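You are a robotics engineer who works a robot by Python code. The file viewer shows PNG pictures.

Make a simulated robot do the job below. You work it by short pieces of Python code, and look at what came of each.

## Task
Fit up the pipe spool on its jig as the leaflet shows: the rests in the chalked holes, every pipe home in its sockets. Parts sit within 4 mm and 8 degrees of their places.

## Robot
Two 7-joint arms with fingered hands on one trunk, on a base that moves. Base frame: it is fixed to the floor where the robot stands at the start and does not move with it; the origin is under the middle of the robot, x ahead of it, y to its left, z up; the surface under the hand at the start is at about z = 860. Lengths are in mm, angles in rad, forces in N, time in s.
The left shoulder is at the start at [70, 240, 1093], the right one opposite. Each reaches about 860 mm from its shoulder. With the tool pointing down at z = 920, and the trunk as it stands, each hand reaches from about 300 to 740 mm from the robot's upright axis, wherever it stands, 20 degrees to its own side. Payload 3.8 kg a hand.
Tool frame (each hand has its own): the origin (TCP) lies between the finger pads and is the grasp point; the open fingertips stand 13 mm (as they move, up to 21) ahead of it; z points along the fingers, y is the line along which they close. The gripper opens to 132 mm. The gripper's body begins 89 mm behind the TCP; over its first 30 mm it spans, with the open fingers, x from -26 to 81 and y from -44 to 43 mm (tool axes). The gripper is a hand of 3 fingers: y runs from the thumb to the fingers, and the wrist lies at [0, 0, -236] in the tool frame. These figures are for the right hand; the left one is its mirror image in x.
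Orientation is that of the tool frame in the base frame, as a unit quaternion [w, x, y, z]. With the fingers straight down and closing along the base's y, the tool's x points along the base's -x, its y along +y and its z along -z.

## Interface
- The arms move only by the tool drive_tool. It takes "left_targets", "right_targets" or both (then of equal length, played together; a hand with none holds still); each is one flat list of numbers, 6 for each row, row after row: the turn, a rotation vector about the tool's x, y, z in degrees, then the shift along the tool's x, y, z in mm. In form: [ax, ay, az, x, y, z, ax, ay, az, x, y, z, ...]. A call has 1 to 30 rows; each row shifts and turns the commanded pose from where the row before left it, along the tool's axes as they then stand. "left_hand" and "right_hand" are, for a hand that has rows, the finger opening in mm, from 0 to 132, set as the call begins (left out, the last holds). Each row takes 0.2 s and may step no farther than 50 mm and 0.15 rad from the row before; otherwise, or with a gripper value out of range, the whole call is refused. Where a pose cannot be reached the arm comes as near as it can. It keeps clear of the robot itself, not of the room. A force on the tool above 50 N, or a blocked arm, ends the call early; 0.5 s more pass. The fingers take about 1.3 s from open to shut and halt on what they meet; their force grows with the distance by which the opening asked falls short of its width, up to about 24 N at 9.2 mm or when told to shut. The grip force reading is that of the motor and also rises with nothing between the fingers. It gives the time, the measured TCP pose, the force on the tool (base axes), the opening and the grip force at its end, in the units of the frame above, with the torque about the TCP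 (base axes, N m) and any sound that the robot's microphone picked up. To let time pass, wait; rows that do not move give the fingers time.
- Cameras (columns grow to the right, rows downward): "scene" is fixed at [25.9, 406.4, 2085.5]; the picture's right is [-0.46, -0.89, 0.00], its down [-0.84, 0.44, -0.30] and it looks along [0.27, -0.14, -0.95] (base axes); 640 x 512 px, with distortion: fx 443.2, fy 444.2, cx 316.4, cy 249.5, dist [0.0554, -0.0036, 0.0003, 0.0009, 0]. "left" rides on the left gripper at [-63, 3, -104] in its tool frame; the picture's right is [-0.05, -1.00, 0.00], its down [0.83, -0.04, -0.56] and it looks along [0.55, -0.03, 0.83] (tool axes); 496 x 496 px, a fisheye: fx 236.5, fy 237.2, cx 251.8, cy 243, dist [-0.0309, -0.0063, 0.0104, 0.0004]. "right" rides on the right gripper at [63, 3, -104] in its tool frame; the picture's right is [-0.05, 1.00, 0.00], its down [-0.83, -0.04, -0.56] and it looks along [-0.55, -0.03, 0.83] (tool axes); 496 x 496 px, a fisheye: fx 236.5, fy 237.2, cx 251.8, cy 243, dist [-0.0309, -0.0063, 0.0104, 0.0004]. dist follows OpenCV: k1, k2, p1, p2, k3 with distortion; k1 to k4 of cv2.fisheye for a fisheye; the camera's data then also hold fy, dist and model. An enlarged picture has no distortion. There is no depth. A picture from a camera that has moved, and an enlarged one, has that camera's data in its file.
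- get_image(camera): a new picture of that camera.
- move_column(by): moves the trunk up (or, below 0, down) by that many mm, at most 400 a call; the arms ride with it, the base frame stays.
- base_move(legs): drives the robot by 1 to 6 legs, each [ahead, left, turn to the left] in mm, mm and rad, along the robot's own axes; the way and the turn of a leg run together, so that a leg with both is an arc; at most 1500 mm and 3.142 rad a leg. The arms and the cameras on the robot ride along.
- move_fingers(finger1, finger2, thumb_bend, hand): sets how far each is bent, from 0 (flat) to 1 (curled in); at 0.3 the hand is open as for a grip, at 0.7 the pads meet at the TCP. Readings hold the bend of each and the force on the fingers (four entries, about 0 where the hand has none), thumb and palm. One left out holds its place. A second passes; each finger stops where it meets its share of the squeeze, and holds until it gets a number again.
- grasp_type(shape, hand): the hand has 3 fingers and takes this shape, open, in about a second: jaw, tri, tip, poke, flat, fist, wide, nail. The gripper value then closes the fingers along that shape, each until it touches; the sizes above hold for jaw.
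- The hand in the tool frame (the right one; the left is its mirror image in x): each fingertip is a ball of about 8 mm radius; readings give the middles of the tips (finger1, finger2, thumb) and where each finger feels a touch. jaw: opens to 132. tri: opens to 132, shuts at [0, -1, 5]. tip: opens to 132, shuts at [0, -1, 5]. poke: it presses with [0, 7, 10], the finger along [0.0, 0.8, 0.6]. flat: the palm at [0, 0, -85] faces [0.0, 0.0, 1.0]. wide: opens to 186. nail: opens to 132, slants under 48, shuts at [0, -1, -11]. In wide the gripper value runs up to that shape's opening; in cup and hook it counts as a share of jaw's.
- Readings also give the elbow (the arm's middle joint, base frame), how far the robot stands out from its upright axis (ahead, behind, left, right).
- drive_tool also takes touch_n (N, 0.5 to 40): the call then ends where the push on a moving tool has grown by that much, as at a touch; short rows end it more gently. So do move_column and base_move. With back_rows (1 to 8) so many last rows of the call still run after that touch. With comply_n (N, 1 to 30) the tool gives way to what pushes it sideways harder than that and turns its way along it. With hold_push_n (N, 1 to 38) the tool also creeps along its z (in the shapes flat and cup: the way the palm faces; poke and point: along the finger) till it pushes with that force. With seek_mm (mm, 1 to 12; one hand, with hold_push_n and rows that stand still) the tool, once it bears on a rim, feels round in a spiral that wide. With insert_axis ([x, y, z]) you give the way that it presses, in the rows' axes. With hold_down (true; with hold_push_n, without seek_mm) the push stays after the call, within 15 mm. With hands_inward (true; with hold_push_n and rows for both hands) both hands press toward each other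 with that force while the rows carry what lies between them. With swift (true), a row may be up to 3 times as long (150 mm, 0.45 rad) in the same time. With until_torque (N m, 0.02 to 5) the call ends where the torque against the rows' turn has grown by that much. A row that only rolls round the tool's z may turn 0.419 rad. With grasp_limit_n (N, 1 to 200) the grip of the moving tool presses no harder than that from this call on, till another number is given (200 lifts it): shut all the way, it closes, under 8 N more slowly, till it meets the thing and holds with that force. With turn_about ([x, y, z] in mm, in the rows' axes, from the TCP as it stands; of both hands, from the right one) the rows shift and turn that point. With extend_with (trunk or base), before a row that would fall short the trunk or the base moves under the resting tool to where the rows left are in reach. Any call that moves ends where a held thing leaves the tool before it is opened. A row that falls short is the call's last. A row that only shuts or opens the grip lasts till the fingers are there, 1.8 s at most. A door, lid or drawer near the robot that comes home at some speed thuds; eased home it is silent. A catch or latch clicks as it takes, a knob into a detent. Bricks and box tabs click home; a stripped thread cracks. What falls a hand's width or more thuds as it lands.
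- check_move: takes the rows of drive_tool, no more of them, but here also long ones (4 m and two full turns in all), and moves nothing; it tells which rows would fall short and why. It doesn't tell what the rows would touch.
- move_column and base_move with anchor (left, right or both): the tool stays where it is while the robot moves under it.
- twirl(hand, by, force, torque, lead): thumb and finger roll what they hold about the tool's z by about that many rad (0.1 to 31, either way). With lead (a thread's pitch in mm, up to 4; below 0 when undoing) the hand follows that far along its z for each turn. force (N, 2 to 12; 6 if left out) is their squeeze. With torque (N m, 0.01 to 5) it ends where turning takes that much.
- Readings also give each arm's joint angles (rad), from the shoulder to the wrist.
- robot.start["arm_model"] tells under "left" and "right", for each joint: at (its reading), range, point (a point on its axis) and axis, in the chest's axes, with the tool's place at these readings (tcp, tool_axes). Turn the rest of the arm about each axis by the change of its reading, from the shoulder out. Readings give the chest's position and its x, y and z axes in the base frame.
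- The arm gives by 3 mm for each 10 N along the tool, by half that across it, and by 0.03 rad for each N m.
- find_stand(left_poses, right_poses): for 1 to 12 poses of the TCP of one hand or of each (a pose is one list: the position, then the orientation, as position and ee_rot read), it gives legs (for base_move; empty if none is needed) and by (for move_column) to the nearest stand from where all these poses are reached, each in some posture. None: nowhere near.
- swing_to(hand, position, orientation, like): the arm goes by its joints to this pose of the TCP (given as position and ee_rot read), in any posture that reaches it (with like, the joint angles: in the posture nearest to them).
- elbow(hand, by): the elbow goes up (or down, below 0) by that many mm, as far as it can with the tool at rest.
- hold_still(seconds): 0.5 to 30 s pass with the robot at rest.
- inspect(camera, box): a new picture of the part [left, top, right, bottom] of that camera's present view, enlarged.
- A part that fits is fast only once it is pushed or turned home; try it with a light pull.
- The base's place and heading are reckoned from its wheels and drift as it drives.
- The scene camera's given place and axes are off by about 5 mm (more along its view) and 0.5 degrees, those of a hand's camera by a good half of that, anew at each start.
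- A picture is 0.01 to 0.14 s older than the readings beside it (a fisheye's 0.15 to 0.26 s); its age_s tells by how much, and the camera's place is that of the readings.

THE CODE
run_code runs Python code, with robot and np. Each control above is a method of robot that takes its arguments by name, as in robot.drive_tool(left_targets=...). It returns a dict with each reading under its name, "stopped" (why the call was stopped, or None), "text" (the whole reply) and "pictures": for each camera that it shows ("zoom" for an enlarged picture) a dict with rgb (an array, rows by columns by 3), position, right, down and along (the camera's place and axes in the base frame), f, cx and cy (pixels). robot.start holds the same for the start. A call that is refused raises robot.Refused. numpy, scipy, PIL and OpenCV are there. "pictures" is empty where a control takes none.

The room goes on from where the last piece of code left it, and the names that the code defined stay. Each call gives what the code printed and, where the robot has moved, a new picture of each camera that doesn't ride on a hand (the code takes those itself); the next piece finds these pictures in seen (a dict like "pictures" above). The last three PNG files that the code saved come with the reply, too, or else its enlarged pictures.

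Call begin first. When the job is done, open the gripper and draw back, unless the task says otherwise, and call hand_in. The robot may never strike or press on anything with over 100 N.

Request:
begin()

```text
The code runs in /workdir/runs/start0.
clock: 0.0
left_position: [281.6, 338.0, 1166.0]
left_ee_rot: [0.0, 0.001, 1.0, 0.0]
left_contact_force: [-0.5, -0.2, -0.8]
left_wrist_torque: [0.01, -0.01, 0.0]
left_grip_width: 131.8
left_finger_force: 0.0
left_shape: jaw
left_bend: [0.3, 0.3, 0.3]
left_finger forces: [0.0, 0.0, 0.0, 0.0, 0.0, 0.0]
left_fingertips: [[-12.7, 74.0, 5.0], [12.0, 73.9, 4.4], [-0.8, -74.9, 4.3]]
left_joint angles: [0.944, 2.107, 0.269, 1.993, -0.717, 1.993, -0.747]
left_elbow: [89.2, 516.4, 1264.3]
right_position: [303.3, -20.5, 1259.8]
right_ee_rot: [-0.001, 0.0, 1.0, 0.0]
right_contact_force: [-1.0, -0.2, 0.5]
right_wrist_torque: [0.05, 0.02, 0.0]
right_grip_width: 132.1
right_finger_force: 0.2
right_shape: jaw
right_bend: [0.3, 0.3, 0.3]
right_finger forces: [0.0, 0.0, 0.1, 0.0, 0.0, 0.0]
right_fingertips: [[11.9, 73.2, 5.2], [-12.0, 73.6, 5.2], [0.4, -75.4, 3.1]]
right_joint angles: [2.695, 0.817, -1.082, 1.546, 2.382, -2.011, 0.065]
right_elbow: [300.0, -282.7, 1351.6]
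trunk travel left (down, up): [-400.0, 82.0]
robot x, y, heading: [1.7, 1.3, -0.002]
stands out: [377.0, 280.0, 594.0, 352.0]
chest position: [32.7, -0.9, 1100.6]
chest axes: [[0.9148, 0.0, -0.4039], [0.0, 1.0, 0.0], [0.4039, 0.0, 0.9148]]
at 0 s; pictures: scene
```

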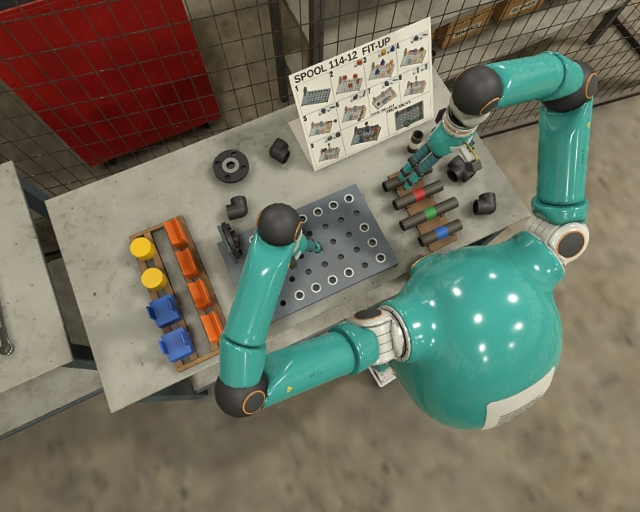

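```python
from PIL import Image
import cv2, json
def save(p,name,scale=1):
    im=Image.fromarray(p['rgb'].astype(np.uint8))
    if scale!=1: im=im.resize((int(im.width*scale),int(im.height*scale)),Image.LANCZOS)
    im.save(name)
print(robot.start.keys())
print(robot.start['arm_model'])
r=robot.inspect(camera='scene',box=[280,10,440,175]); print(r['text']); z=r['pictures']['zoom']; print(z['rgb'].shape,{k:v for k,v in z.items() if k!='rgb'})
save(z,'leaf.png')
r=robot.get_image(camera='left');save(r['pictures']['left'],'l.png'); print(r['text'])
r=robot.get_image(camera='right');save(r['pictures']['right'],'r.png')
```

```text
dict_keys(['stopped', 'text', 'clock', 'left_position', 'left_ee_rot', 'left_contact_force', 'left_wrist_torque', 'left_grip_width', 'left_finger_force', 'left_shape', 'left_bend', 'left_finger forces', 'left_fingertips', 'left_joint angles', 'left_elbow', 'right_position', 'right_ee_rot', 'right_contact_force', 'right_wrist_torque', 'right_grip_width', 'right_finger_force', 'right_shape', 'right_bend', 'right_finger forces', 'right_fingertips', 'right_joint angles', 'right_elbow', 'trunk travel left (down, up)', 'robot x, y, heading', 'stands out', 'chest position', 'chest axes', 'pictures', 'arm_model'])
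{'left': {'at': [0.9451, 2.10661, 0.26948, 1.99369, -0.71803, 1.99247, -0.74665], 'range': [[-1.15192, 2.96706], [-0.40143, 2.56563], [-2.56563, 2.56563], [0.03491, 2.51327], [-2.86234, 2.86234], [-2.00713, 2.00713], [-3.00197, 3.00197]], 'point': [[20.0, 173.9, 0.0], [36.5, 240.4, 8.1], [18.2, 326.3, 48.5], [-14.0, 516.9, 168.7], [23.4, 473.0, 250.0], [104.6, 337.4, 376.4], [126.8, 337.4, 326.1]], 'axis': [[0.0, -0.9553, -0.2955], [0.5857, -0.2395, 0.7743], [0.1894, -0.8885, -0.4181], [0.9155, 0.3136, -0.2518], [-0.4013, 0.6702, -0.6244], [0.6716, 0.6788, 0.2969], [-0.4039, -0.0004, 0.9148]], 'slides': [False, False, False, False, False, False, False], 'tcp': [200.1, 337.5, 160.2], 'tool_axes': [[-0.9148, 0.0005, -0.4039], [0.0003, 1.0, 0.0006], [0.4039, 0.0004, -0.9148]]}, 'right': {'at': [2.69444, 0.81716, -1.08193, 1.54584, 2.38255, -2.0101, 0.06493], 'range': [[-1.15192, 2.96706], [-0.40143, 2.56563], [-2.56563, 2.56563], [0.03491, 2.51327], [-2.86234, 2.86234], [-2.00713, 2.00713], [-3.00197, 3.00197]], 'point': [[20.0, -173.9, 0.0], [28.8, -231.5, 37.1], [65.2, -254.7, 123.6], [143.0, -282.2, 335.7], [132.9, -204.0, 396.7], [87.3, -21.2, 470.7], [109.5, -21.2, 420.4]], 'axis': [[0.0, -0.9553, 0.2955], [0.9017, -0.1278, -0.413], [0.3758, -0.2408, 0.8949], [-0.8965, -0.3391, 0.2852], [-0.2253, 0.9031, 0.3656], [0.913, 0.0647, 0.4029], [0.4037, 0.0002, -0.9149]], 'slides': [False, False, False, False, False, False, False], 'tcp': [182.7, -21.2, 254.5], 'tool_axes': [[-0.9149, 0.0002, -0.4037], [0.0001, 1.0, 0.0003], [0.4037, 0.0002, -0.9149]]}}
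3.17 times; it has an f, cx and cy of its own
(512, 640, 3) {'position': array([  25.9,  406.4, 2085.5]), 'right': array([-0.4643, -0.8857,  0.    ]), 'down': array([-0.8436,  0.4422, -0.3046]), 'along': array([ 0.2698, -0.1414, -0.9525]), 'f': 1404.9, 'cx': 182.8, 'cy': 746.1, 'age_s': 0.059}
taken
at 0 s; pictures: leaf.png, l.png, r.png
```

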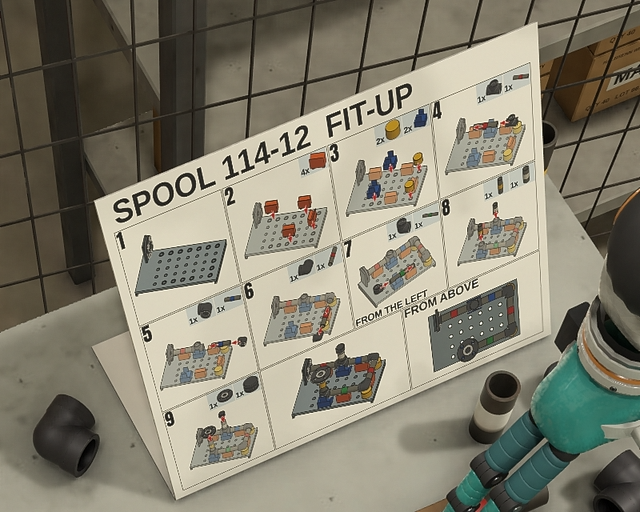

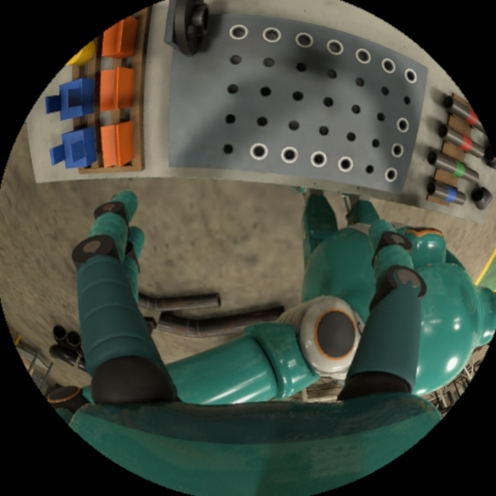

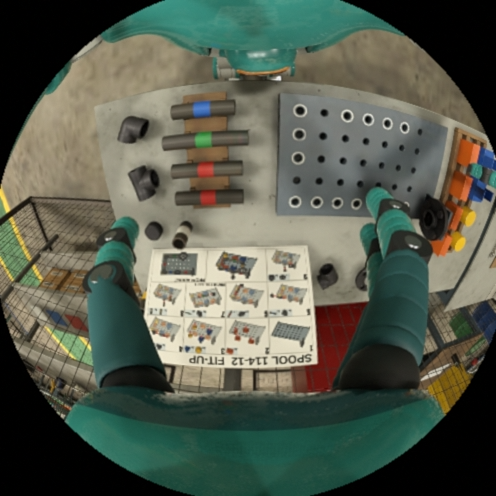

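```python
def zoom(cam,box,name=None,rot=0,scale=1):
    r=robot.inspect(camera=cam,box=[int(b) for b in box]); z=r['pictures']['zoom']
    if name:
        im=Image.fromarray(z['rgb'].astype(np.uint8))
        if rot: im=im.rotate(rot,expand=True)
        if scale!=1: im=im.resize((int(im.width*scale),int(im.height*scale)),Image.LANCZOS)
        im.save(name)
    return z
z=zoom('right',[230,280,320,370],'a.png',180,2); print(z['rgb'].shape, z['f'])
z=zoom('right',[140,280,230,370],'b.png',180,2)
z=zoom('right',[150,225,240,315],'c.png',180,2)
```

```text
(496, 496, 3) 1067.9
at 0 s; pictures: a.png, b.png, c.png
```

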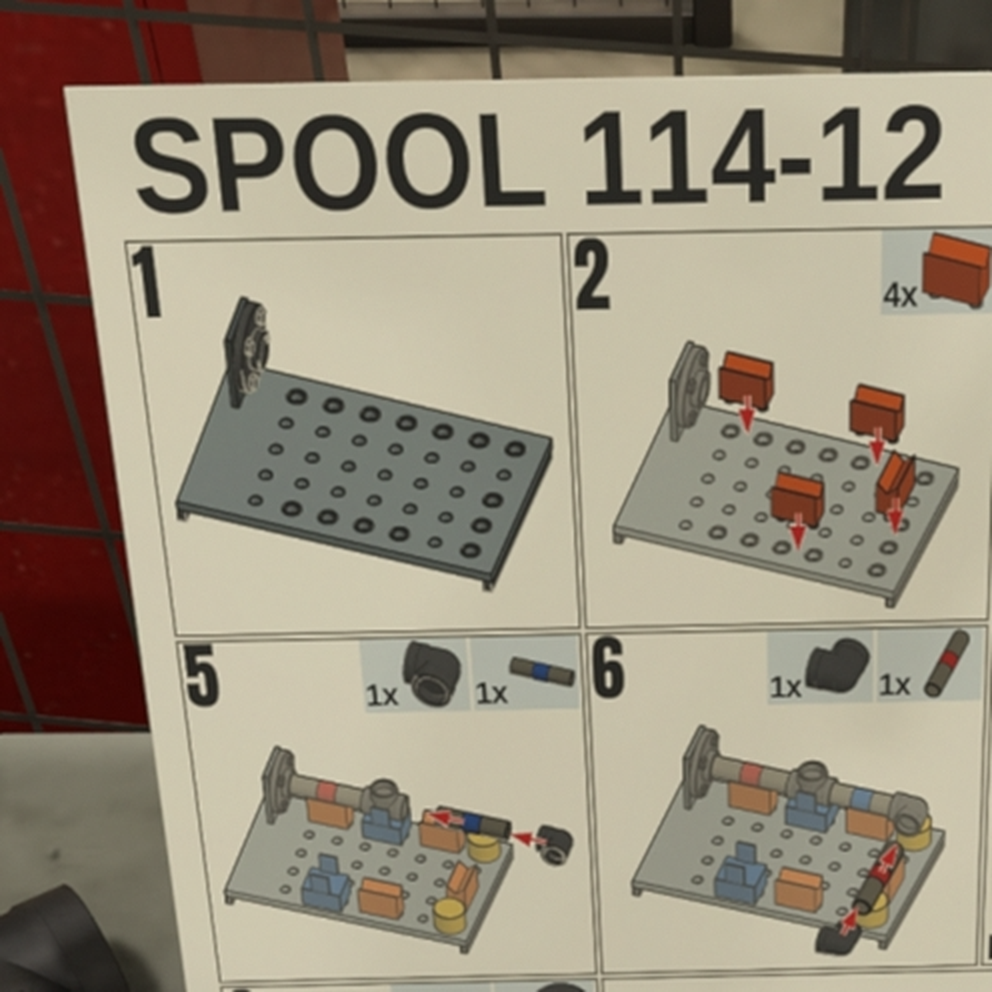

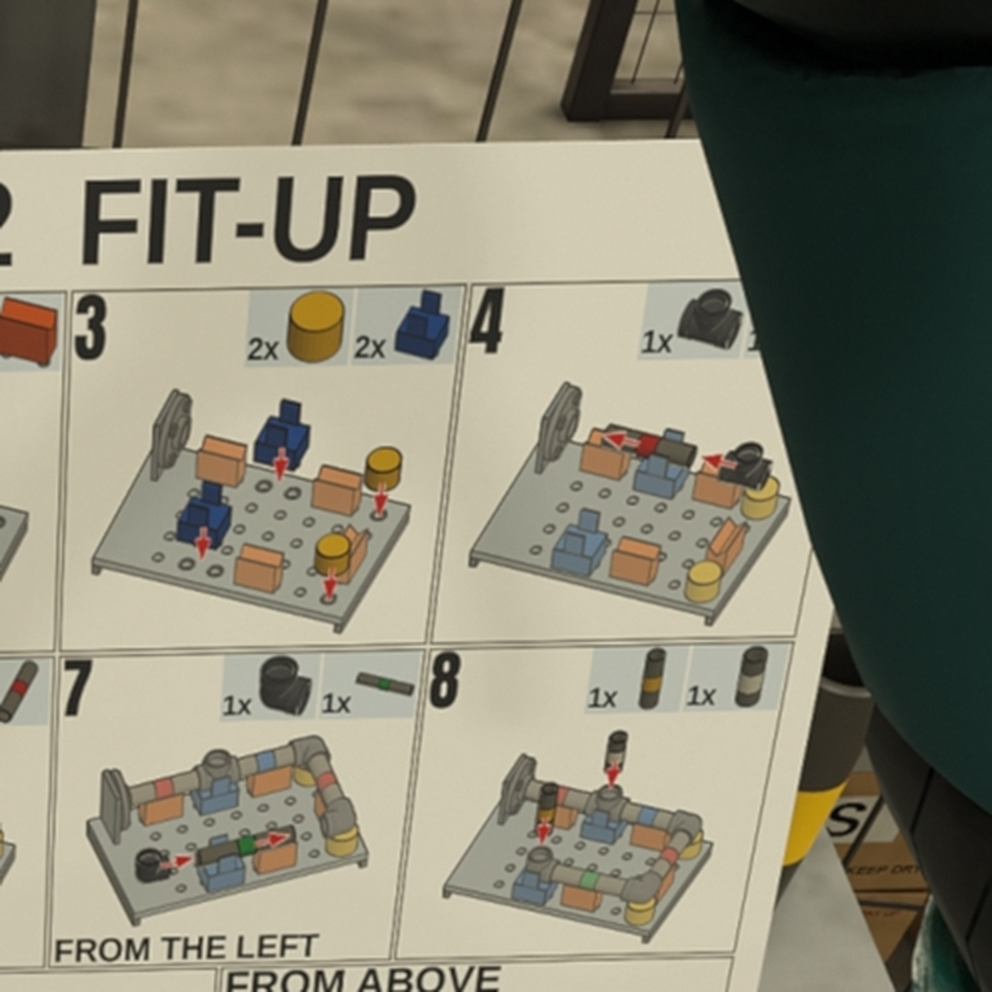

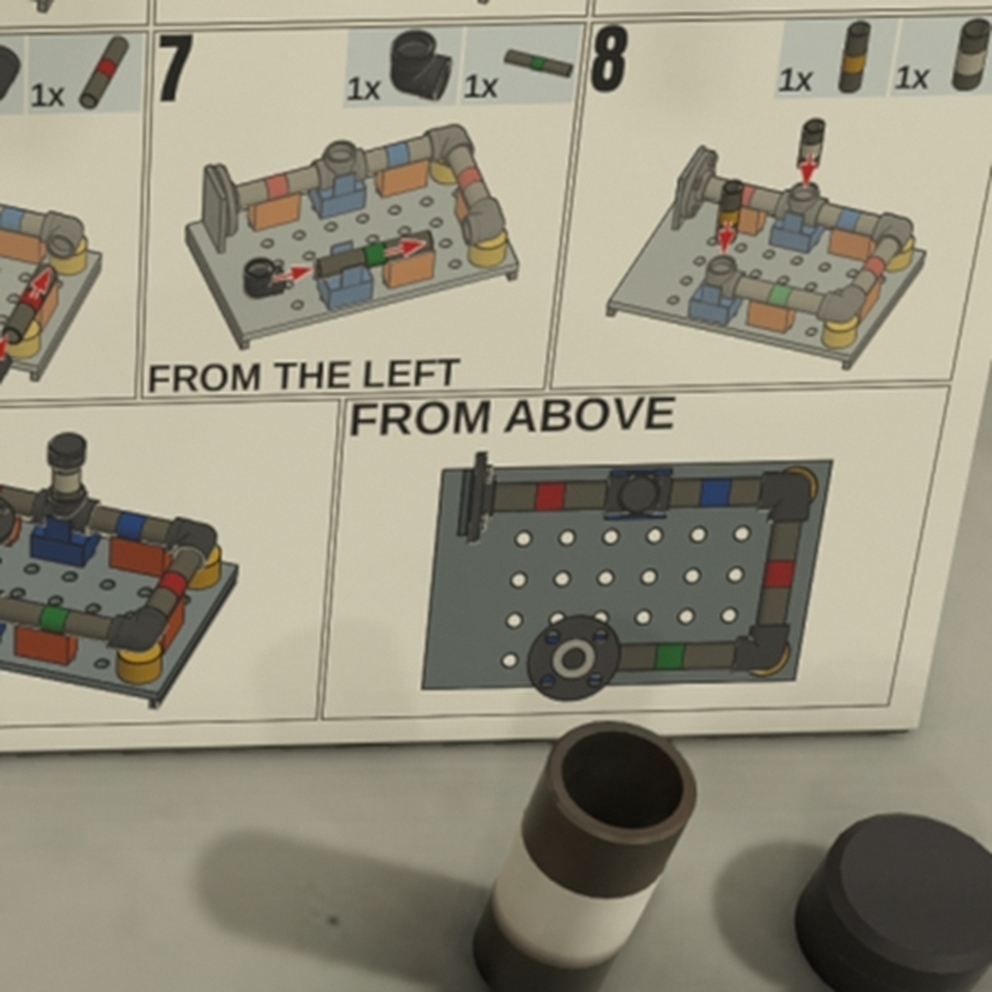

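```python
z=zoom('right',[220,225,310,315],'a.png',180,2)
z=zoom('scene',[120,130,330,380],'b.png',0,1.7)
z=zoom('scene',[340,90,540,270],'c.png',0,1.7)
```

```text
at 0 s; pictures: a.png, b.png, c.png
```

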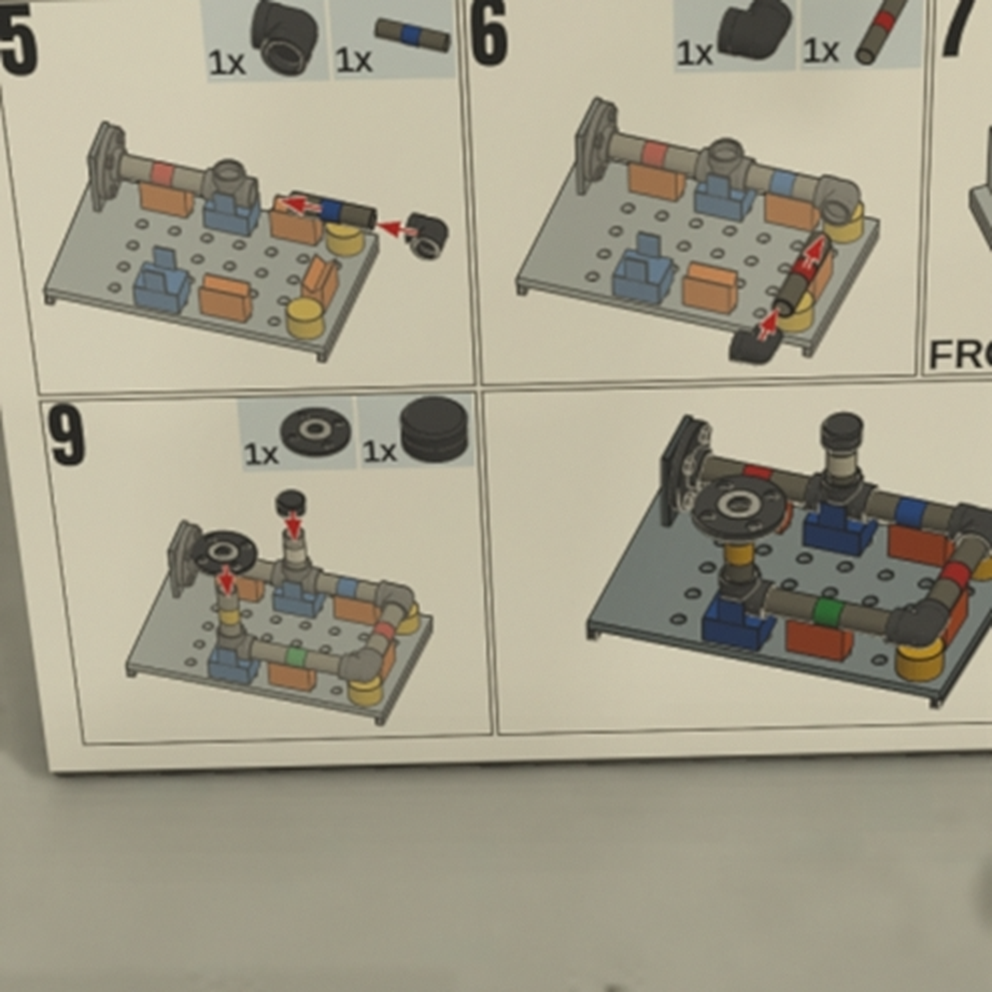

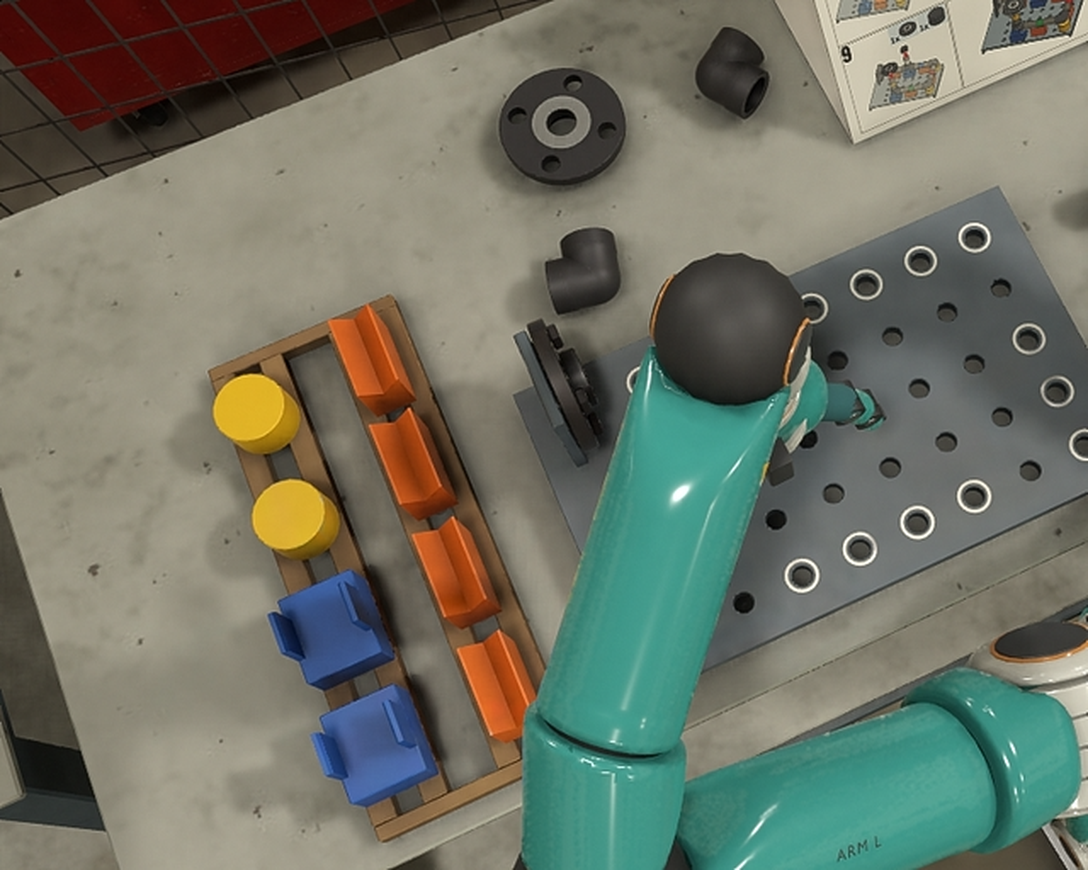

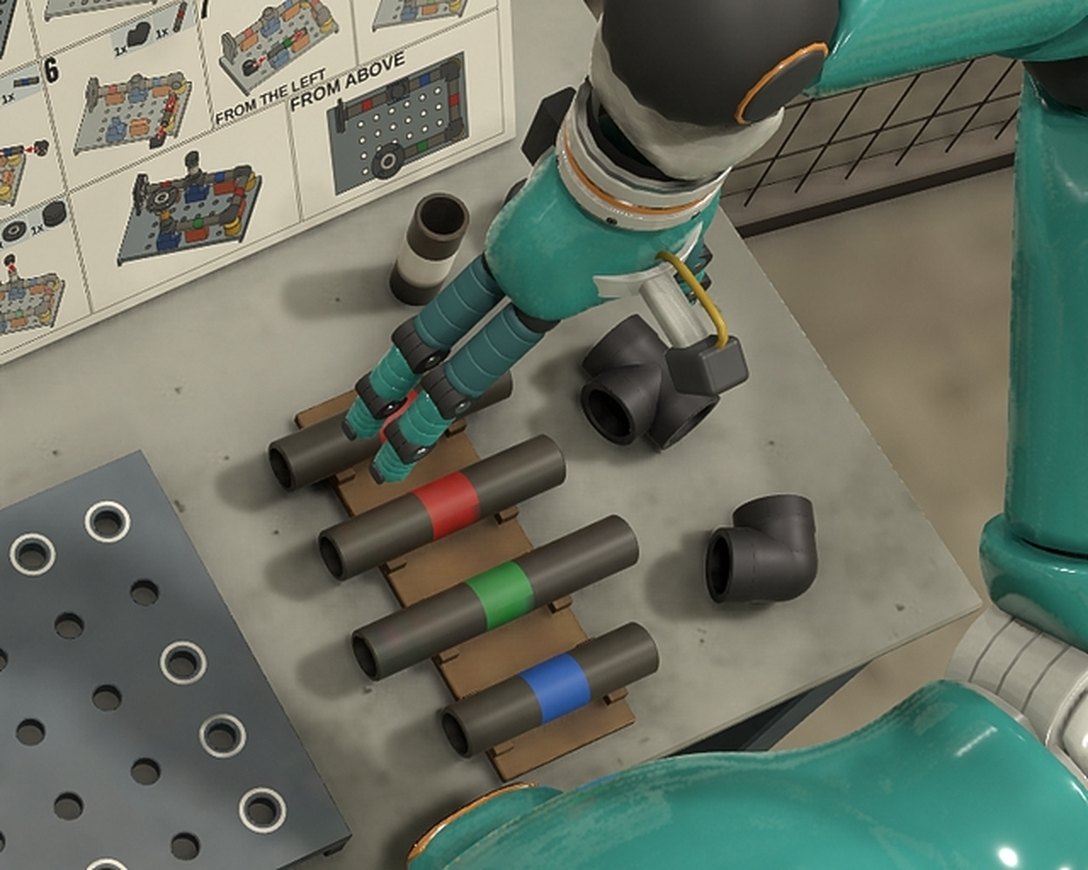

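```python
from scipy.spatial.transform import Rotation as Rot
from scipy.optimize import least_squares
np.set_printoptions(precision=2,suppress=True,linewidth=160)
def Rq(q): return Rot.from_quat([q[1],q[2],q[3],q[0]]).as_matrix()
def qR(R):
    q=Rot.from_matrix(R).as_quat(); return [float(q[3]),float(q[0]),float(q[1]),float(q[2])]
def camR(p):
    M=np.array([p['right'],p['down'],p['along']],float).T
    u,s,vt=np.linalg.svd(M); return u@vt
def ray(p,uv):
    uv=np.array(uv,float).reshape(-1,1,2)
    K=np.array([[p['f'],0,p['cx']],[0,p.get('fy',p['f']),p['cy']],[0,0,1.]])
    d=p.get('dist')
    if d is None: n=cv2.undistortPoints(uv,K,None)
    elif len(d)==4: n=cv2.fisheye.undistortPoints(uv,K,np.array(d,float))
    else: n=cv2.undistortPoints(uv,K,np.array(d,float))
    n=n.reshape(-1,2); v=np.c_[n,np.ones(len(n))]@camR(p).T
    return v/np.linalg.norm(v,axis=1,keepdims=True)
def onz(p,uv,z):
    v=ray(p,uv); o=np.array(p['position'],float)
    P=o+v*((z-o[2])/v[:,2])[:,None]
    return P if len(P)>1 else P[0]
def proj(p,P):
    P=np.array(P,float).reshape(-1,3); c=(P-np.array(p['position']))@camR(p)
    K=np.array([[p['f'],0,p['cx']],[0,p.get('fy',p['f']),p['cy']],[0,0,1.]])
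    d=p.get('dist')
    if d is not None and len(d)==4:
        r=np.hypot(c[:,0],c[:,1])+1e-12; th=np.arctan2(r,c[:,2]); t2=th*th
        td=th*(1+d[0]*t2+d[1]*t2**2+d[2]*t2**3+d[3]*t2**4)
        uv=np.c_[K[0,0]*td*c[:,0]/r+K[0,2],K[1,1]*td*c[:,1]/r+K[1,2]]
    else:
        uv=cv2.projectPoints(c,np.zeros(3),np.zeros(3),K,None if d is None else np.array(d,float))[0].reshape(-1,2)
    return uv if len(uv)>1 else uv[0]
def tri(obs):
    A=np.zeros((3,3));b=np.zeros(3)
    for p,uv in obs:
        v=ray(p,uv)[0]; M=np.eye(3)-np.outer(v,v); A+=M; b+=M@np.array(p['position'])
    P=np.linalg.solve(A,b)
    return P,[float(np.linalg.norm(np.cross(P-np.array(p['position']),ray(p,uv)[0]))) for p,uv in obs]
S=robot.start['pictures']['scene']; print({k:v for k,v in S.items() if k!='rgb'})
for n,uv,z in [('tab1',(45,200),860),('tab2',(112,411),860),('tab3',(531,217),860),('tab4',(440,80),860),('plateTR',(356,185),880),('plateBR',(398,264),880),('plateTL',(218,244),880),('flange',(231,166),890),('elb1',(279,150),880),('elb2',(236,208),880),('elb3',(484,204),880),('tee',(461,169),880),('white',(414,149),860),('blue',(441,232),890),('green',(431,213),890),('red',(419,194),890),('o1',(176,233),910),('o4',(211,326),910),('y1',(142,248),920),('y2',(153,278),920),('b1',(163,310),910),('b2',(176,344),910),('leafL',(313,171),860),('leafR',(432,118),860)]:
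    print(n,onz(S,uv,z))
L0=robot.get_image(camera='left')['pictures']['left']; print({k:v for k,v in L0.items() if k!='rgb'})
R0=robot.get_image(camera='right')['pictures']['right']; print({k:v for k,v in R0.items() if k!='rgb'})
print(robot.hold_still(seconds=0.5)['text'])
```

```text
{'position': array([  25.9,  406.4, 2085.5]), 'right': array([-0.46, -0.89,  0.  ]), 'down': array([-0.84,  0.44, -0.3 ]), 'along': array([ 0.27, -0.14, -0.95]), 'f': 443.2, 'cx': 316.4, 'cy': 249.5, 'fy': 444.2, 'dist': array([ 0.06, -0.  ,  0.  ,  0.  ,  0.  ]), 'model': 'radial', 'age_s': 0.059}
tab1 [880.93 863.34 860.  ]
tab2 [232.6  889.41 860.  ]
tab3 [ 169.51 -378.98  860.  ]
tab4 [ 698.97 -401.23  860.  ]
plateTR [491.32  28.82 880.  ]
plateBR [222.62  43.54 880.  ]
plateTL [512.67 469.11 880.  ]
flange [716.18 334.13 890.  ]
elb1 [703.75 180.66 880.  ]
elb2 [590.18 377.37 880.  ]
elb3 [ 263.34 -271.46  880.  ]
tee [ 390.18 -275.11  880.  ]
white [ 522.2  -196.37  860.  ]
blue [ 245.83 -110.28  890.  ]
green [ 308.59 -116.29  890.  ]
red [ 375.91 -117.23  890.  ]
o1 [584.65 558.15 910.  ]
o4 [301.   575.09 910.  ]
y1 [582.07 655.17 920.  ]
y2 [488.94 659.6  920.  ]
b1 [398.97 670.12 910.  ]
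b2 [300.74 672.96 910.  ]
leafL [601.62 116.46 860.  ]
leafR [ 590.21 -303.74  860.  ]
{'position': array([ 344.3,  340.8, 1272. ]), 'right': array([ 0.05, -1.  , -0.  ]), 'down': array([-0.83, -0.04,  0.56]), 'along': array([-0.55, -0.03, -0.83]), 'f': 236.5, 'cx': 251.8, 'cy': 243.0, 'fy': 237.2, 'dist': array([-0.03, -0.01,  0.01,  0.  ]), 'model': 'fisheye', 'age_s': 0.223}
{'position': array([ 241.4,  -18.4, 1364. ]), 'right': array([0.05, 1.  , 0.  ]), 'down': array([ 0.83, -0.05,  0.56]), 'along': array([ 0.56, -0.03, -0.83]), 'f': 236.5, 'cx': 251.8, 'cy': 243.0, 'fy': 237.2, 'dist': array([-0.03, -0.01,  0.01,  0.  ]), 'model': 'fisheye', 'age_s': 0.253}
clock: 0.5
left_position: [281.6, 338.0, 1166.0]
left_ee_rot: [0.0, 0.001, 1.0, 0.0]
left_contact_force: [-0.3, -0.2, 0.2]
left_mean force: [0.05, -0.01, -0.13]
left_wrist_torque: [0.0, -0.02, 0.0]
left_grip_width: 131.8
left_finger_force: 0.1
left_shape: jaw
left_bend: [0.3, 0.3, 0.3]
left_finger forces: [0.0, 0.0, 0.1, 0.0, 0.0, 0.0]
left_fingertips: [[-12.7, 74.0, 5.0], [12.0, 73.9, 4.4], [-0.8, -74.9, 4.3]]
left_joint angles: [0.946, 2.107, 0.269, 1.993, -0.717, 1.993, -0.747]
left_elbow: [89.2, 516.4, 1264.3]
right_position: [303.4, -20.6, 1259.8]
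right_ee_rot: [-0.001, 0.0, 1.0, 0.0]
right_contact_force: [0.0, -1.2, -0.4]
right_mean force: [0.02, -0.55, 0.25]
right_wrist_torque: [0.04, 0.02, 0.01]
right_grip_width: 132.1
right_finger_force: 0.0
right_shape: jaw
right_bend: [0.3, 0.3, 0.3]
right_finger forces: [0.0, 0.0, 0.0, 0.1, 0.1, 0.1]
right_fingertips: [[11.9, 73.2, 5.2], [-12.0, 73.6, 5.2], [0.4, -75.4, 3.1]]
right_joint angles: [2.695, 0.817, -1.082, 1.546, 2.382, -2.011, 0.065]
right_elbow: [300.0, -282.7, 1351.6]
trunk travel left (down, up): [-400.0, 82.0]
robot x, y, heading: [1.7, 1.3, -0.002]
stands out: [377.0, 280.0, 594.0, 352.0]
chest position: [32.7, -0.9, 1100.6]
chest axes: [[0.9148, 0.0, -0.4039], [0.0, 1.0, 0.0], [0.4039, 0.0, 0.9148]]
at 1 s; pictures: scene
```

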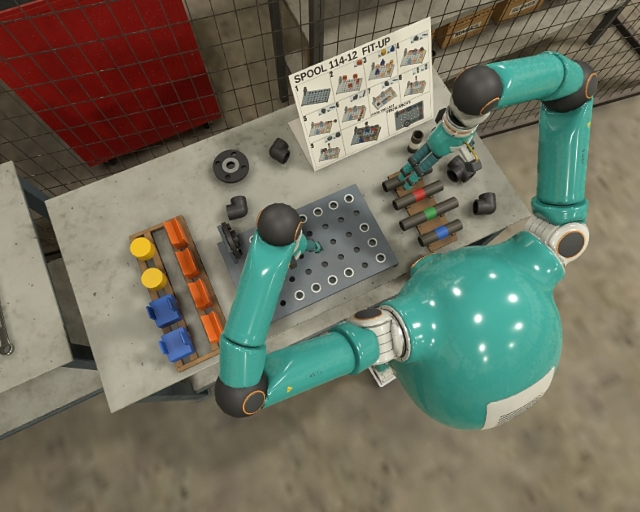

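```python
ST={}
def upd(r):
    for k,v in r.items():
        if k not in('pictures','text'): ST[k]=v
    return r
upd(robot.hold_still(seconds=0.5))
def pose(h): return np.array(ST[h+'_position'],float),Rq(ST[h+'_ee_rot'])
AM=robot.start['arm_model']
def chest():
    return np.array(ST['chest position'],float),np.array(ST['chest axes'],float).T
def fk(h,q,ch=None,pts=False):
    m=AM[h]; R=np.eye(3); t=np.zeros(3); P=[]
    for i in range(7):
        a=np.array(m['axis'][i]);a=a/np.linalg.norm(a); p=np.array(m['point'][i])
        P.append(R@p+t)
        Ri=Rot.from_rotvec(a*(q[i]-m['at'][i])).as_matrix()
        t=R@(p-Ri@p)+t; R=R@Ri
    tcp=R@np.array(m['tcp'])+t; Rt=R@np.array(m['tool_axes']).T
    cp,cR=ch if ch is not None else chest()
    if pts: return cR@tcp+cp,cR@Rt,np.array(P)@cR.T+cp
    return cR@tcp+cp,cR@Rt
for h in('left','right'):
    a,b,c=fk(h,ST[h+'_joint angles'],pts=True); print(a,b,c,pose(h))
print(ST['chest axes'])
```

```text
[ 280.32  336.69 1166.21] [[-1.  0. -0.]
 [ 0.  1.  0.]
 [ 0.  0. -1.]] [[  51.    173.   1092.52]
 [  69.34  239.51 1093.26]
 [  68.92  325.38 1137.65]
 [  88.05  515.94 1260.67]
 [ 155.22  472.12 1319.86]
 [ 280.8   336.66 1402.56]
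 [ 280.67  336.65 1347.58]] (array([ 281.6,  338. , 1166. ]), array([[-1.,  0.,  0.],
       [ 0.,  1.,  0.],
       [ 0.,  0., -1.]]))
[ 302.61  -22.25 1259.7 ] [[-1.  0.  0.]
 [ 0.  1. -0.]
 [-0. -0. -1.]] [[  51.   -174.8  1092.52]
 [  74.02 -232.4  1122.92]
 [ 142.23 -255.58 1187.38]
 [ 299.   -283.03 1350.07]
 [ 314.34 -204.81 1409.94]
 [ 302.4   -22.   1496.01]
 [ 302.46  -22.06 1441.03]] (array([ 303.3,  -20.6, 1259.8]), array([[-1.,  0., -0.],
       [ 0.,  1.,  0.],
       [ 0.,  0., -1.]]))
[[0.9148, 0.0, -0.4039], [0.0, 1.0, 0.0], [0.4039, 0.0, 0.9148]]
at 1 s; pictures: scene
```

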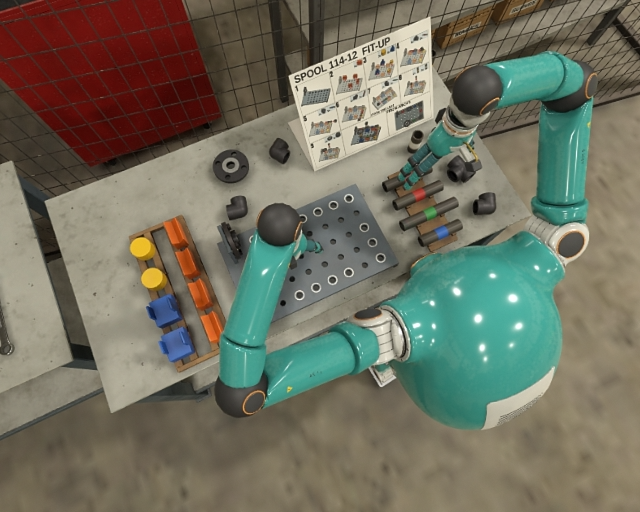

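```python
def Rz(a): return Rot.from_euler('z',a,degrees=True).as_matrix()
def Rx(a): return Rot.from_euler('x',a,degrees=True).as_matrix()
def Ry(a): return Rot.from_euler('y',a,degrees=True).as_matrix()
D0=np.diag([-1.,1,-1])
def Rd(yaw=0): return Rz(yaw)@D0
CMD={h:pose(h) for h in('left','right')}
def mkrows(p0,R0,p1,R1,step=40,astep=0.13,n=None):
    rv=Rot.from_matrix(R0.T@R1).as_rotvec(); d=np.array(p1,float)-p0
    if n is None: n=max(1,int(np.ceil(max(np.linalg.norm(d)/step,np.linalg.norm(rv)/astep))))
    rows=[];R=R0.copy(); dR=Rot.from_rotvec(rv/n).as_matrix()
    for i in range(n):
        rows.append(list(np.degrees(rv/n))+list(R.T@d/n)); R=R@dR
    return rows
def flat(rows): return [float(x) for r in rows for x in r]
def brief(h,r=None):
    p,R=pose(h)
    s=f"{h} p={p} z={R[:,2].round(3)} yaw={np.degrees(np.arctan2(-R[0,1],R[1,1])):.1f} F={ST[h+'_contact_force']} T={ST[h+'_wrist_torque']} w={ST[h+'_grip_width']} gf={ST[h+'_finger_force']}"
    if r is not None and r.get('stopped'): s+=' STOP: '+str(r['stopped'])
    return s
l,R=pose('left')
rows=mkrows(l,R,[430,330,1100],Rd(20))
r=robot.check_move(left_targets=flat(rows)); print(r['text'])
r=upd(robot.drive_tool(left_targets=flat(rows))); print(r['text']); print(r['pictures'].keys())
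print(brief('left'))
p=robot.get_image(camera='left')['pictures']['left']; save(p,'a.png',2)
```

```text
every row is in reach
left fingertips at the last pose, as now bent (base frame): [[416.0, 403.0, 1096.0], [393.0, 395.0, 1096.0], [455.0, 259.0, 1096.0]]
clock: 2.5
left_position: [430.7, 329.7, 1102.2]
left_ee_rot: [-0.002, -0.171, 0.985, -0.001]
left_contact_force: [0.4, -0.8, -0.2]
left_wrist_torque: [-0.01, 0.02, -0.01]
left_grip_width: 131.8
left_finger_force: 0.1
left_shape: jaw
left_bend: [0.3, 0.3, 0.3]
left_finger forces: [0.0, 0.0, 0.0, 0.0, 0.1, 0.0]
left_fingertips: [[-12.7, 74.0, 5.0], [12.0, 73.9, 4.4], [-0.8, -74.9, 4.3]]
left_joint angles: [0.157, 2.416, 0.475, 1.681, -0.775, 1.557, -0.756]
left_elbow: [155.2, 445.7, 1318.9]
right_position: [303.4, -20.7, 1260.0]
right_ee_rot: [-0.001, 0.0, 1.0, 0.0]
right_contact_force: [0.1, -0.4, 0.9]
right_wrist_torque: [0.01, -0.01, 0.02]
right_grip_width: 132.1
right_finger_force: 0.0
right_shape: jaw
right_bend: [0.3, 0.3, 0.3]
right_finger forces: [0.0, 0.0, 0.0, 0.0, 0.0, 0.0]
right_fingertips: [[11.9, 73.2, 5.2], [-12.0, 73.6, 5.2], [0.4, -75.4, 3.1]]
right_joint angles: [2.698, 0.817, -1.082, 1.543, 2.382, -2.012, 0.065]
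right_elbow: [300.0, -282.7, 1351.6]
left joints allow a turn about the tool's z of: [2.269, -3.84]
trunk travel left (down, up): [-400.0, 82.0]
robot x, y, heading: [1.7, 1.3, -0.002]
stands out: [515.0, 280.0, 525.0, 352.0]
chest position: [34.3, -0.6, 1100.3]
chest axes: [[0.9141, 0.0001, -0.4055], [0.0, 1.0, 0.0001], [0.4055, -0.0001, 0.9141]]
dict_keys([])
left p=[ 430.7  329.7 1102.2] z=[-0. -0. -1.] yaw=19.7 F=[0.4, -0.8, -0.2] T=[-0.01, 0.02, -0.01] w=131.8 gf=0.1
at 2 s; pictures: scene, a.png
```

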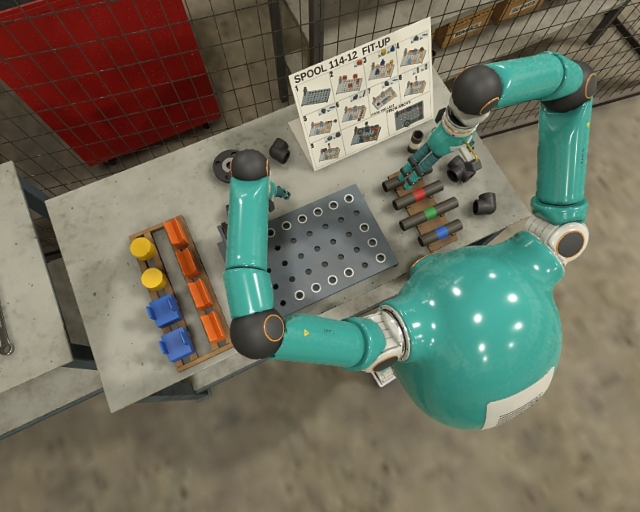

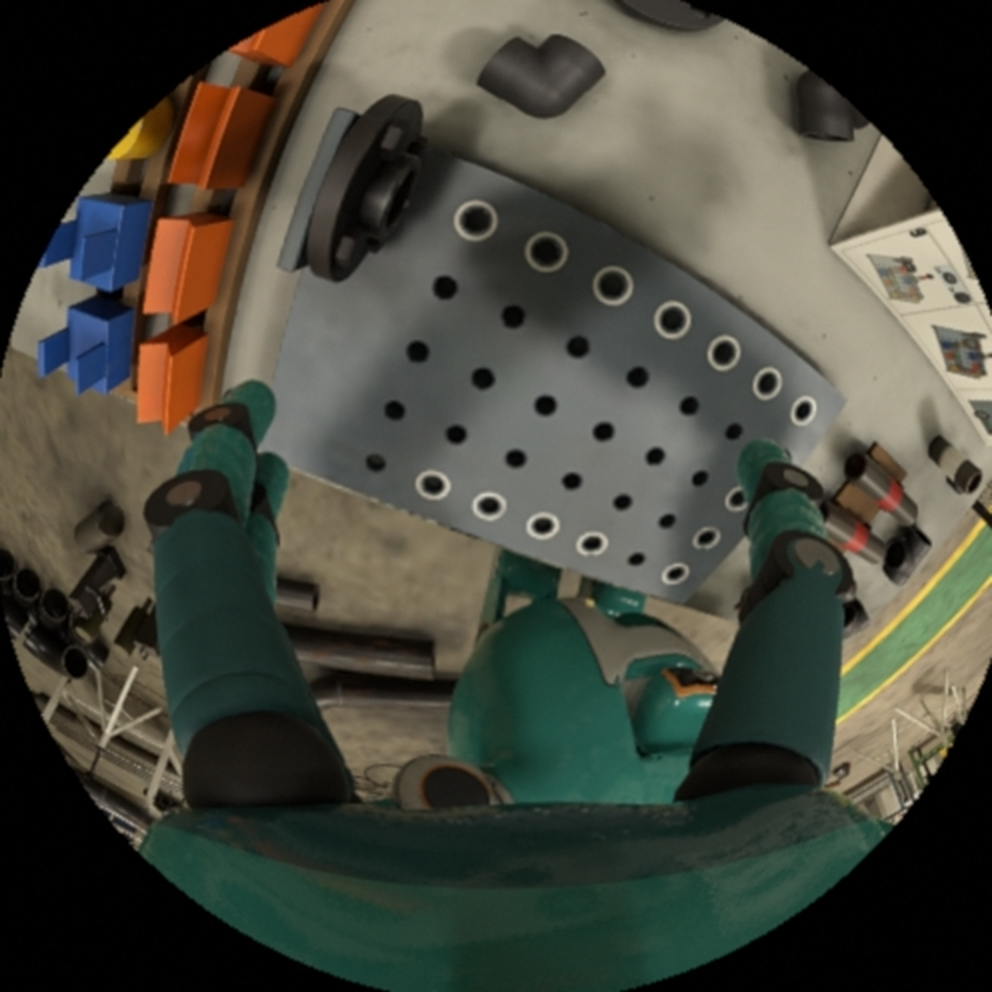

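```python
def go(h,p=None,R=None,step=40,astep=0.13,hand=None,fine=0,check=True,n=None,hold=0,**kw):
    p0,R0=pose(h)
    p=p0 if p is None else np.array(p,float); R=R0 if R is None else R
    rows=mkrows(p0,R0,p,R,step,astep,n)+[[0]*6]*hold
    if check:
        c=robot.check_move(**{h+'_targets':flat(mkrows(p0,R0,p,R,n=min(30,max(1,len(rows)))))})
        if 'every row is in reach' not in c['text']:
            raise RuntimeError('not reachable: '+c['text'])
    r=None
    for i in range(0,len(rows),30):
        a={h+'_targets':flat(rows[i:i+30])}
        if hand is not None: a[h+'_hand']=float(hand)
        r=upd(robot.drive_tool(**a,**kw))
        if r['stopped']: print(brief(h,r)); return r
    for k in range(fine):
        p0,R0=pose(h)
        if np.linalg.norm(p-p0)<0.4 and Rot.from_matrix(R0.T@R).magnitude()<0.003: break
        r=upd(robot.drive_tool(**{h+'_targets':flat(mkrows(p0,R0,p,R))}))
    return r
def shot(h):
    p=robot.get_image(camera=h)['pictures'][h]
    if h!='scene': p['tp'],p['tR']=pose(h); p['h']=h; p['q']=list(ST[h+'_joint angles'])
    return p
def ortho(p,z,x0,x1,y0,y1,res=0.5):
    xs=np.arange(x1,x0,-res); ys=np.arange(y1,y0,-res)
    X,Y=np.meshgrid(xs,ys,indexing='ij')
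    uv=proj(p,np.c_[X.ravel(),Y.ravel(),np.full(X.size,z)]).reshape(X.shape+(2,)).astype(np.float32)
    return cv2.remap(p['rgb'].astype(np.uint8),uv[...,0],uv[...,1],cv2.INTER_CUBIC)
CL=[shot('left')]
for pp,RR in [([430,230,1050],Rd(0)),([400,300,1020],Rd(-35)),([420,200,1020],Rd(30)),([380,250,1050],Rd(-90)),([380,250,1050],Ry(-25)@Rd(-60)),([380,250,1030],Ry(-25)@Rd(0))]:
    try:
        r=go('left',pp,RR,fine=0); print(brief('left',r), ST['left_joint angles']); upd(robot.hold_still(seconds=0.5)); CL.append(shot('left'))
    except RuntimeError as e: print(e)
ims=[ortho(p,880,200,540,0,500,1) for p in CL[:6]]
while len(ims)<6: ims.append(ims[0]*0)
Image.fromarray(np.vstack([np.hstack(ims[:2]),np.hstack(ims[2:4]),np.hstack(ims[4:6])])).save('a.png')
```

```text
left p=[ 430.3  230.5 1049.7] z=[ 0.    0.01 -1.  ] yaw=0.2 F=[0.9, 0.0, 0.8] T=[0.0, 0.03, 0.02] w=131.8 gf=0.0 [-0.18, 2.482, 0.869, 1.827, -0.853, 1.419, -0.773]
left p=[ 399.9  299.3 1017.6] z=[ 0.   -0.01 -1.  ] yaw=-34.8 F=[-0.5, 0.0, 0.8] T=[0.02, -0.02, -0.03] w=131.8 gf=0.0 [-0.178, 2.204, 0.853, 1.979, -1.012, 1.484, -1.408]
left p=[ 418.4  200.1 1020. ] z=[-0.01  0.01 -1.  ] yaw=30.1 F=[0.0, 0.1, -0.4] T=[0.01, 0.04, -0.02] w=131.8 gf=0.1 [-0.286, 2.508, 0.965, 1.904, -0.897, 1.349, -0.134]
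left p=[ 381.4  248.9 1050.3] z=[ 0.01 -0.   -1.  ] yaw=-90.2 F=[0.4, 0.0, -0.3] T=[0.0, 0.0, -0.03] w=131.8 gf=0.0 [-0.363, 2.257, 1.215, 2.004, -0.979, 1.581, -2.185]
left p=[ 379.4  251.1 1049.8] z=[ 0.42 -0.   -0.91] yaw=-57.3 F=[0.2, 0.2, 0.7] T=[-0.02, 0.05, 0.03] w=131.8 gf=0.0 [-0.204, 2.058, 1.204, 2.375, -1.312, 1.426, -1.417]
left p=[ 381.1  249.9 1028.6] z=[ 0.42  0.   -0.91] yaw=0.2 F=[0.7, -0.3, 0.0] T=[0.01, -0.01, -0.05] w=131.8 gf=0.1 [-0.175, 2.061, 1.11, 2.421, -1.372, 1.37, -0.337]
at 18 s; pictures: scene, a.png
```

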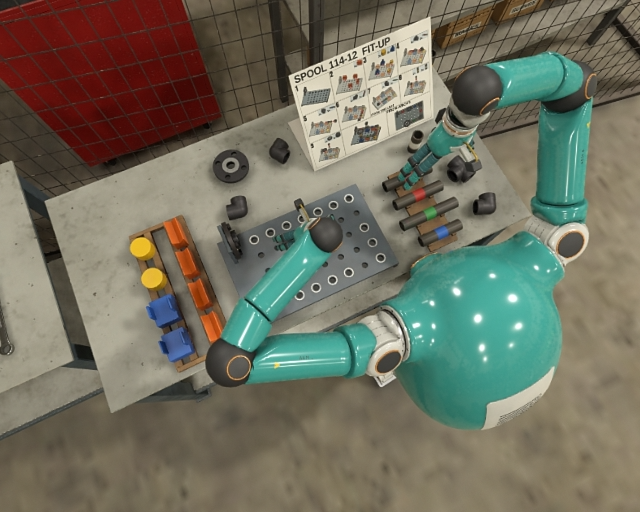

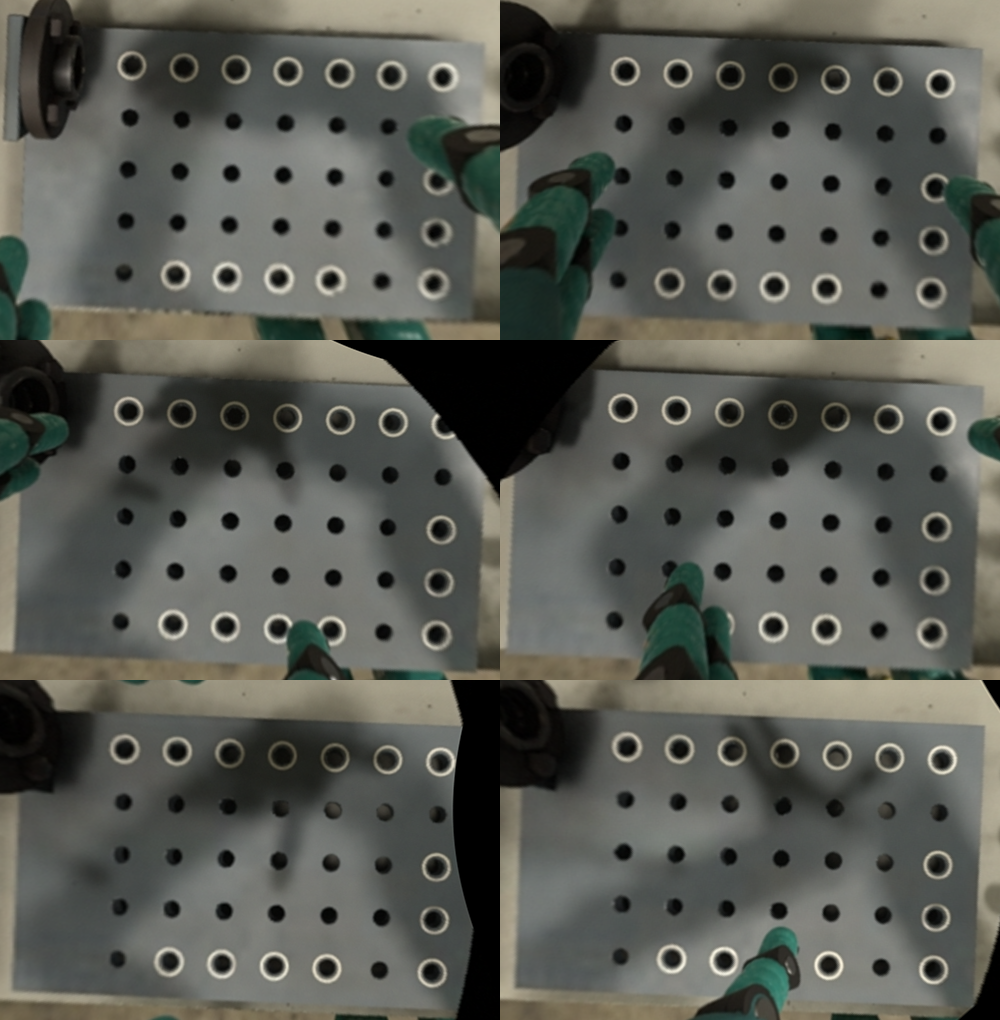

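```python
RINGS=[(0,j) for j in range(7)]+[(2,6),(3,6),(4,6),(4,1),(4,2),(4,3),(4,4)]
JIG=np.array([469.,371.,892.,-2.2,50.])  # hole(0,0) x,y,z, yaw deg, pitch
def hole(i,j,J=None):
    J=JIG if J is None else J
    return np.array([J[0],J[1],J[2]])+Rz(J[3])@np.array([-i*J[4],-j*J[4],0])
def patch(p,c,half=24,res=0.4):
    n=int(half/res); g=np.arange(-n,n+1)*res
    X,Y=np.meshgrid(c[0]-g,c[1]-g,indexing='ij')
    uv=proj(p,np.c_[X.ravel(),Y.ravel(),np.full(X.size,c[2])]).reshape(X.shape+(2,)).astype(np.float32)
    return cv2.remap(p['rgb'].astype(np.float32),uv[...,0],uv[...,1],cv2.INTER_CUBIC),n,res
def findring(p,c,half=28,rad=12.0):
    im,n,res=patch(p,c,half)
    g=np.log(np.clip(im.mean(2),0,None)+25).astype(np.float32)
    m=int(16/res); yy,xx=np.mgrid[-m:m+1,-m:m+1]*res; rr=np.hypot(xx,yy)
    T=(np.exp(-(rr-rad)**2/(2*1.3**2))-0.9/(1+np.exp((rr-7.3)/0.6))).astype(np.float32)
    s=cv2.matchTemplate(g,T,cv2.TM_CCOEFF_NORMED,mask=((rr<16)&(rr>6)).astype(np.float32)); s=np.nan_to_num(s,posinf=0,neginf=0)
    i,j=np.unravel_index(s.argmax(),s.shape)
    if not(0<i<s.shape[0]-1 and 0<j<s.shape[1]-1): return None,0
    di=0.5*(s[i-1,j]-s[i+1,j])/(s[i-1,j]-2*s[i,j]+s[i+1,j]); dj=0.5*(s[i,j-1]-s[i,j+1])/(s[i,j-1]-2*s[i,j]+s[i,j+1])
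    P=np.array([c[0]-(i+di+m-n)*res,c[1]-(j+dj+m-n)*res,c[2]])
    return P,float(s[i,j])
OB=[]
for k,p in enumerate(CL):
    out=[]
    for ij in RINGS:
        P,s=findring(p,hole(*ij))
        out.append(round(s,2))
        if s>0.75: OB.append((k,ij,proj(p,P)))
    print(k,out, p['tR'].T@(p['position']-p['tp']))
MOUNT={}
def nominal(h):
    ps=[p for p in (CL if h=='left' else CR)]
    t=np.mean([p['tR'].T@(p['position']-p['tp']) for p in ps],0)
    Rm=Rot.from_matrix([p['tR'].T@camR(p) for p in ps]).mean().as_matrix()
    return t,Rm
def corr(p,x):
    q=dict(p); Rc=camR(p); q['position']=np.array(p['position'])+Rc@x[:3]
    Rn=Rc@Rot.from_rotvec(x[3:6]).as_matrix(); q['right'],q['down'],q['along']=Rn.T
    return q
def res(x,fixp=False):
    J=x[6:11].copy()
    ps=[corr(p,x[:6]) for p in CL]
    return np.concatenate([proj(ps[k],hole(*ij,J))-uv for k,ij,uv in OB]+[x[:3]/3*0.3,x[3:6]/0.005*0.3])
s=least_squares(res,np.r_[np.zeros(6),JIG],loss='soft_l1',f_scale=0.5); print(s.x[:3],np.degrees(s.x[3:6]),s.x[6:]); rr=s.fun[:-6].reshape(-1,2); print(rr.std(0))
for k in range(len(CL)): 
    m=[o[0]==k for o in OB]; print(k,rr[m].mean(0),rr[m].std(0))
```

```text
0 [0.9, 0.97, 0.91, 0.95, 0.94, 0.92, 0.87, 0.57, 0.87, 0.85, 0.91, 0.9, 0.91, 0.88] [ -62.75    2.84 -105.07]
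1 [0.94, 0.93, 0.95, 0.95, 0.9, 0.94, 0.9, 0.79, 0.91, 0.89, 0.93, 0.91, 0.91, 0.91] [ -62.33    3.68 -104.43]
2 [0.94, 0.96, 0.97, 0.83, 0.97, 0.95, 0.28, 0.93, 0.92, 0.91, 0.92, 0.91, 0.75, 0.75] [ -63.16    2.83 -105.39]
3 [0.94, 0.93, 0.88, 0.95, 0.88, 0.89, 0.9, 0.93, 0.9, 0.88, 0, 0.32, 0.9, 0.91] [ -64.63    3.09 -105.97]
4 [0.92, 0.93, 0.85, 0.97, 0.9, 0.89, 0.93, 0.96, 0.93, 0.93, 0.92, 0.91, 0.93, 0.94] [ -63.26    4.06 -104.97]
5 [0.92, 0.93, 0.83, 0.87, 0.95, 0.94, 0.94, 0.97, 0.94, 0.94, 0.93, 0.92, 0.38, 0.94] [ -65.22    2.84 -104.36]
6 [0.94, 0.94, 0.94, 0.87, 0.95, 0.95, 0.91, 0.32, 0, 0.22, 0.92, 0.91, 0.92, 0.93] [ -62.74    3.26 -104.53]
[-3.34 -1.29  4.04] [-0.5   0.1   0.43] [468.36 367.68 892.86  -2.59  49.48]
[0.57 0.93]
0 [-0.96  1.68] [0.21 0.38]
1 [ 0.63 -0.29] [0.23 0.12]
2 [-0.17 -1.35] [0.43 0.35]
3 [-0.43  0.1 ] [0.42 0.35]
4 [0.  0.1] [0.19 0.19]
5 [0.06 0.72] [0.27 0.28]
6 [ 0.42 -0.57] [0.22 0.17]
at 18 s; pictures: none, as the robot has not moved
```

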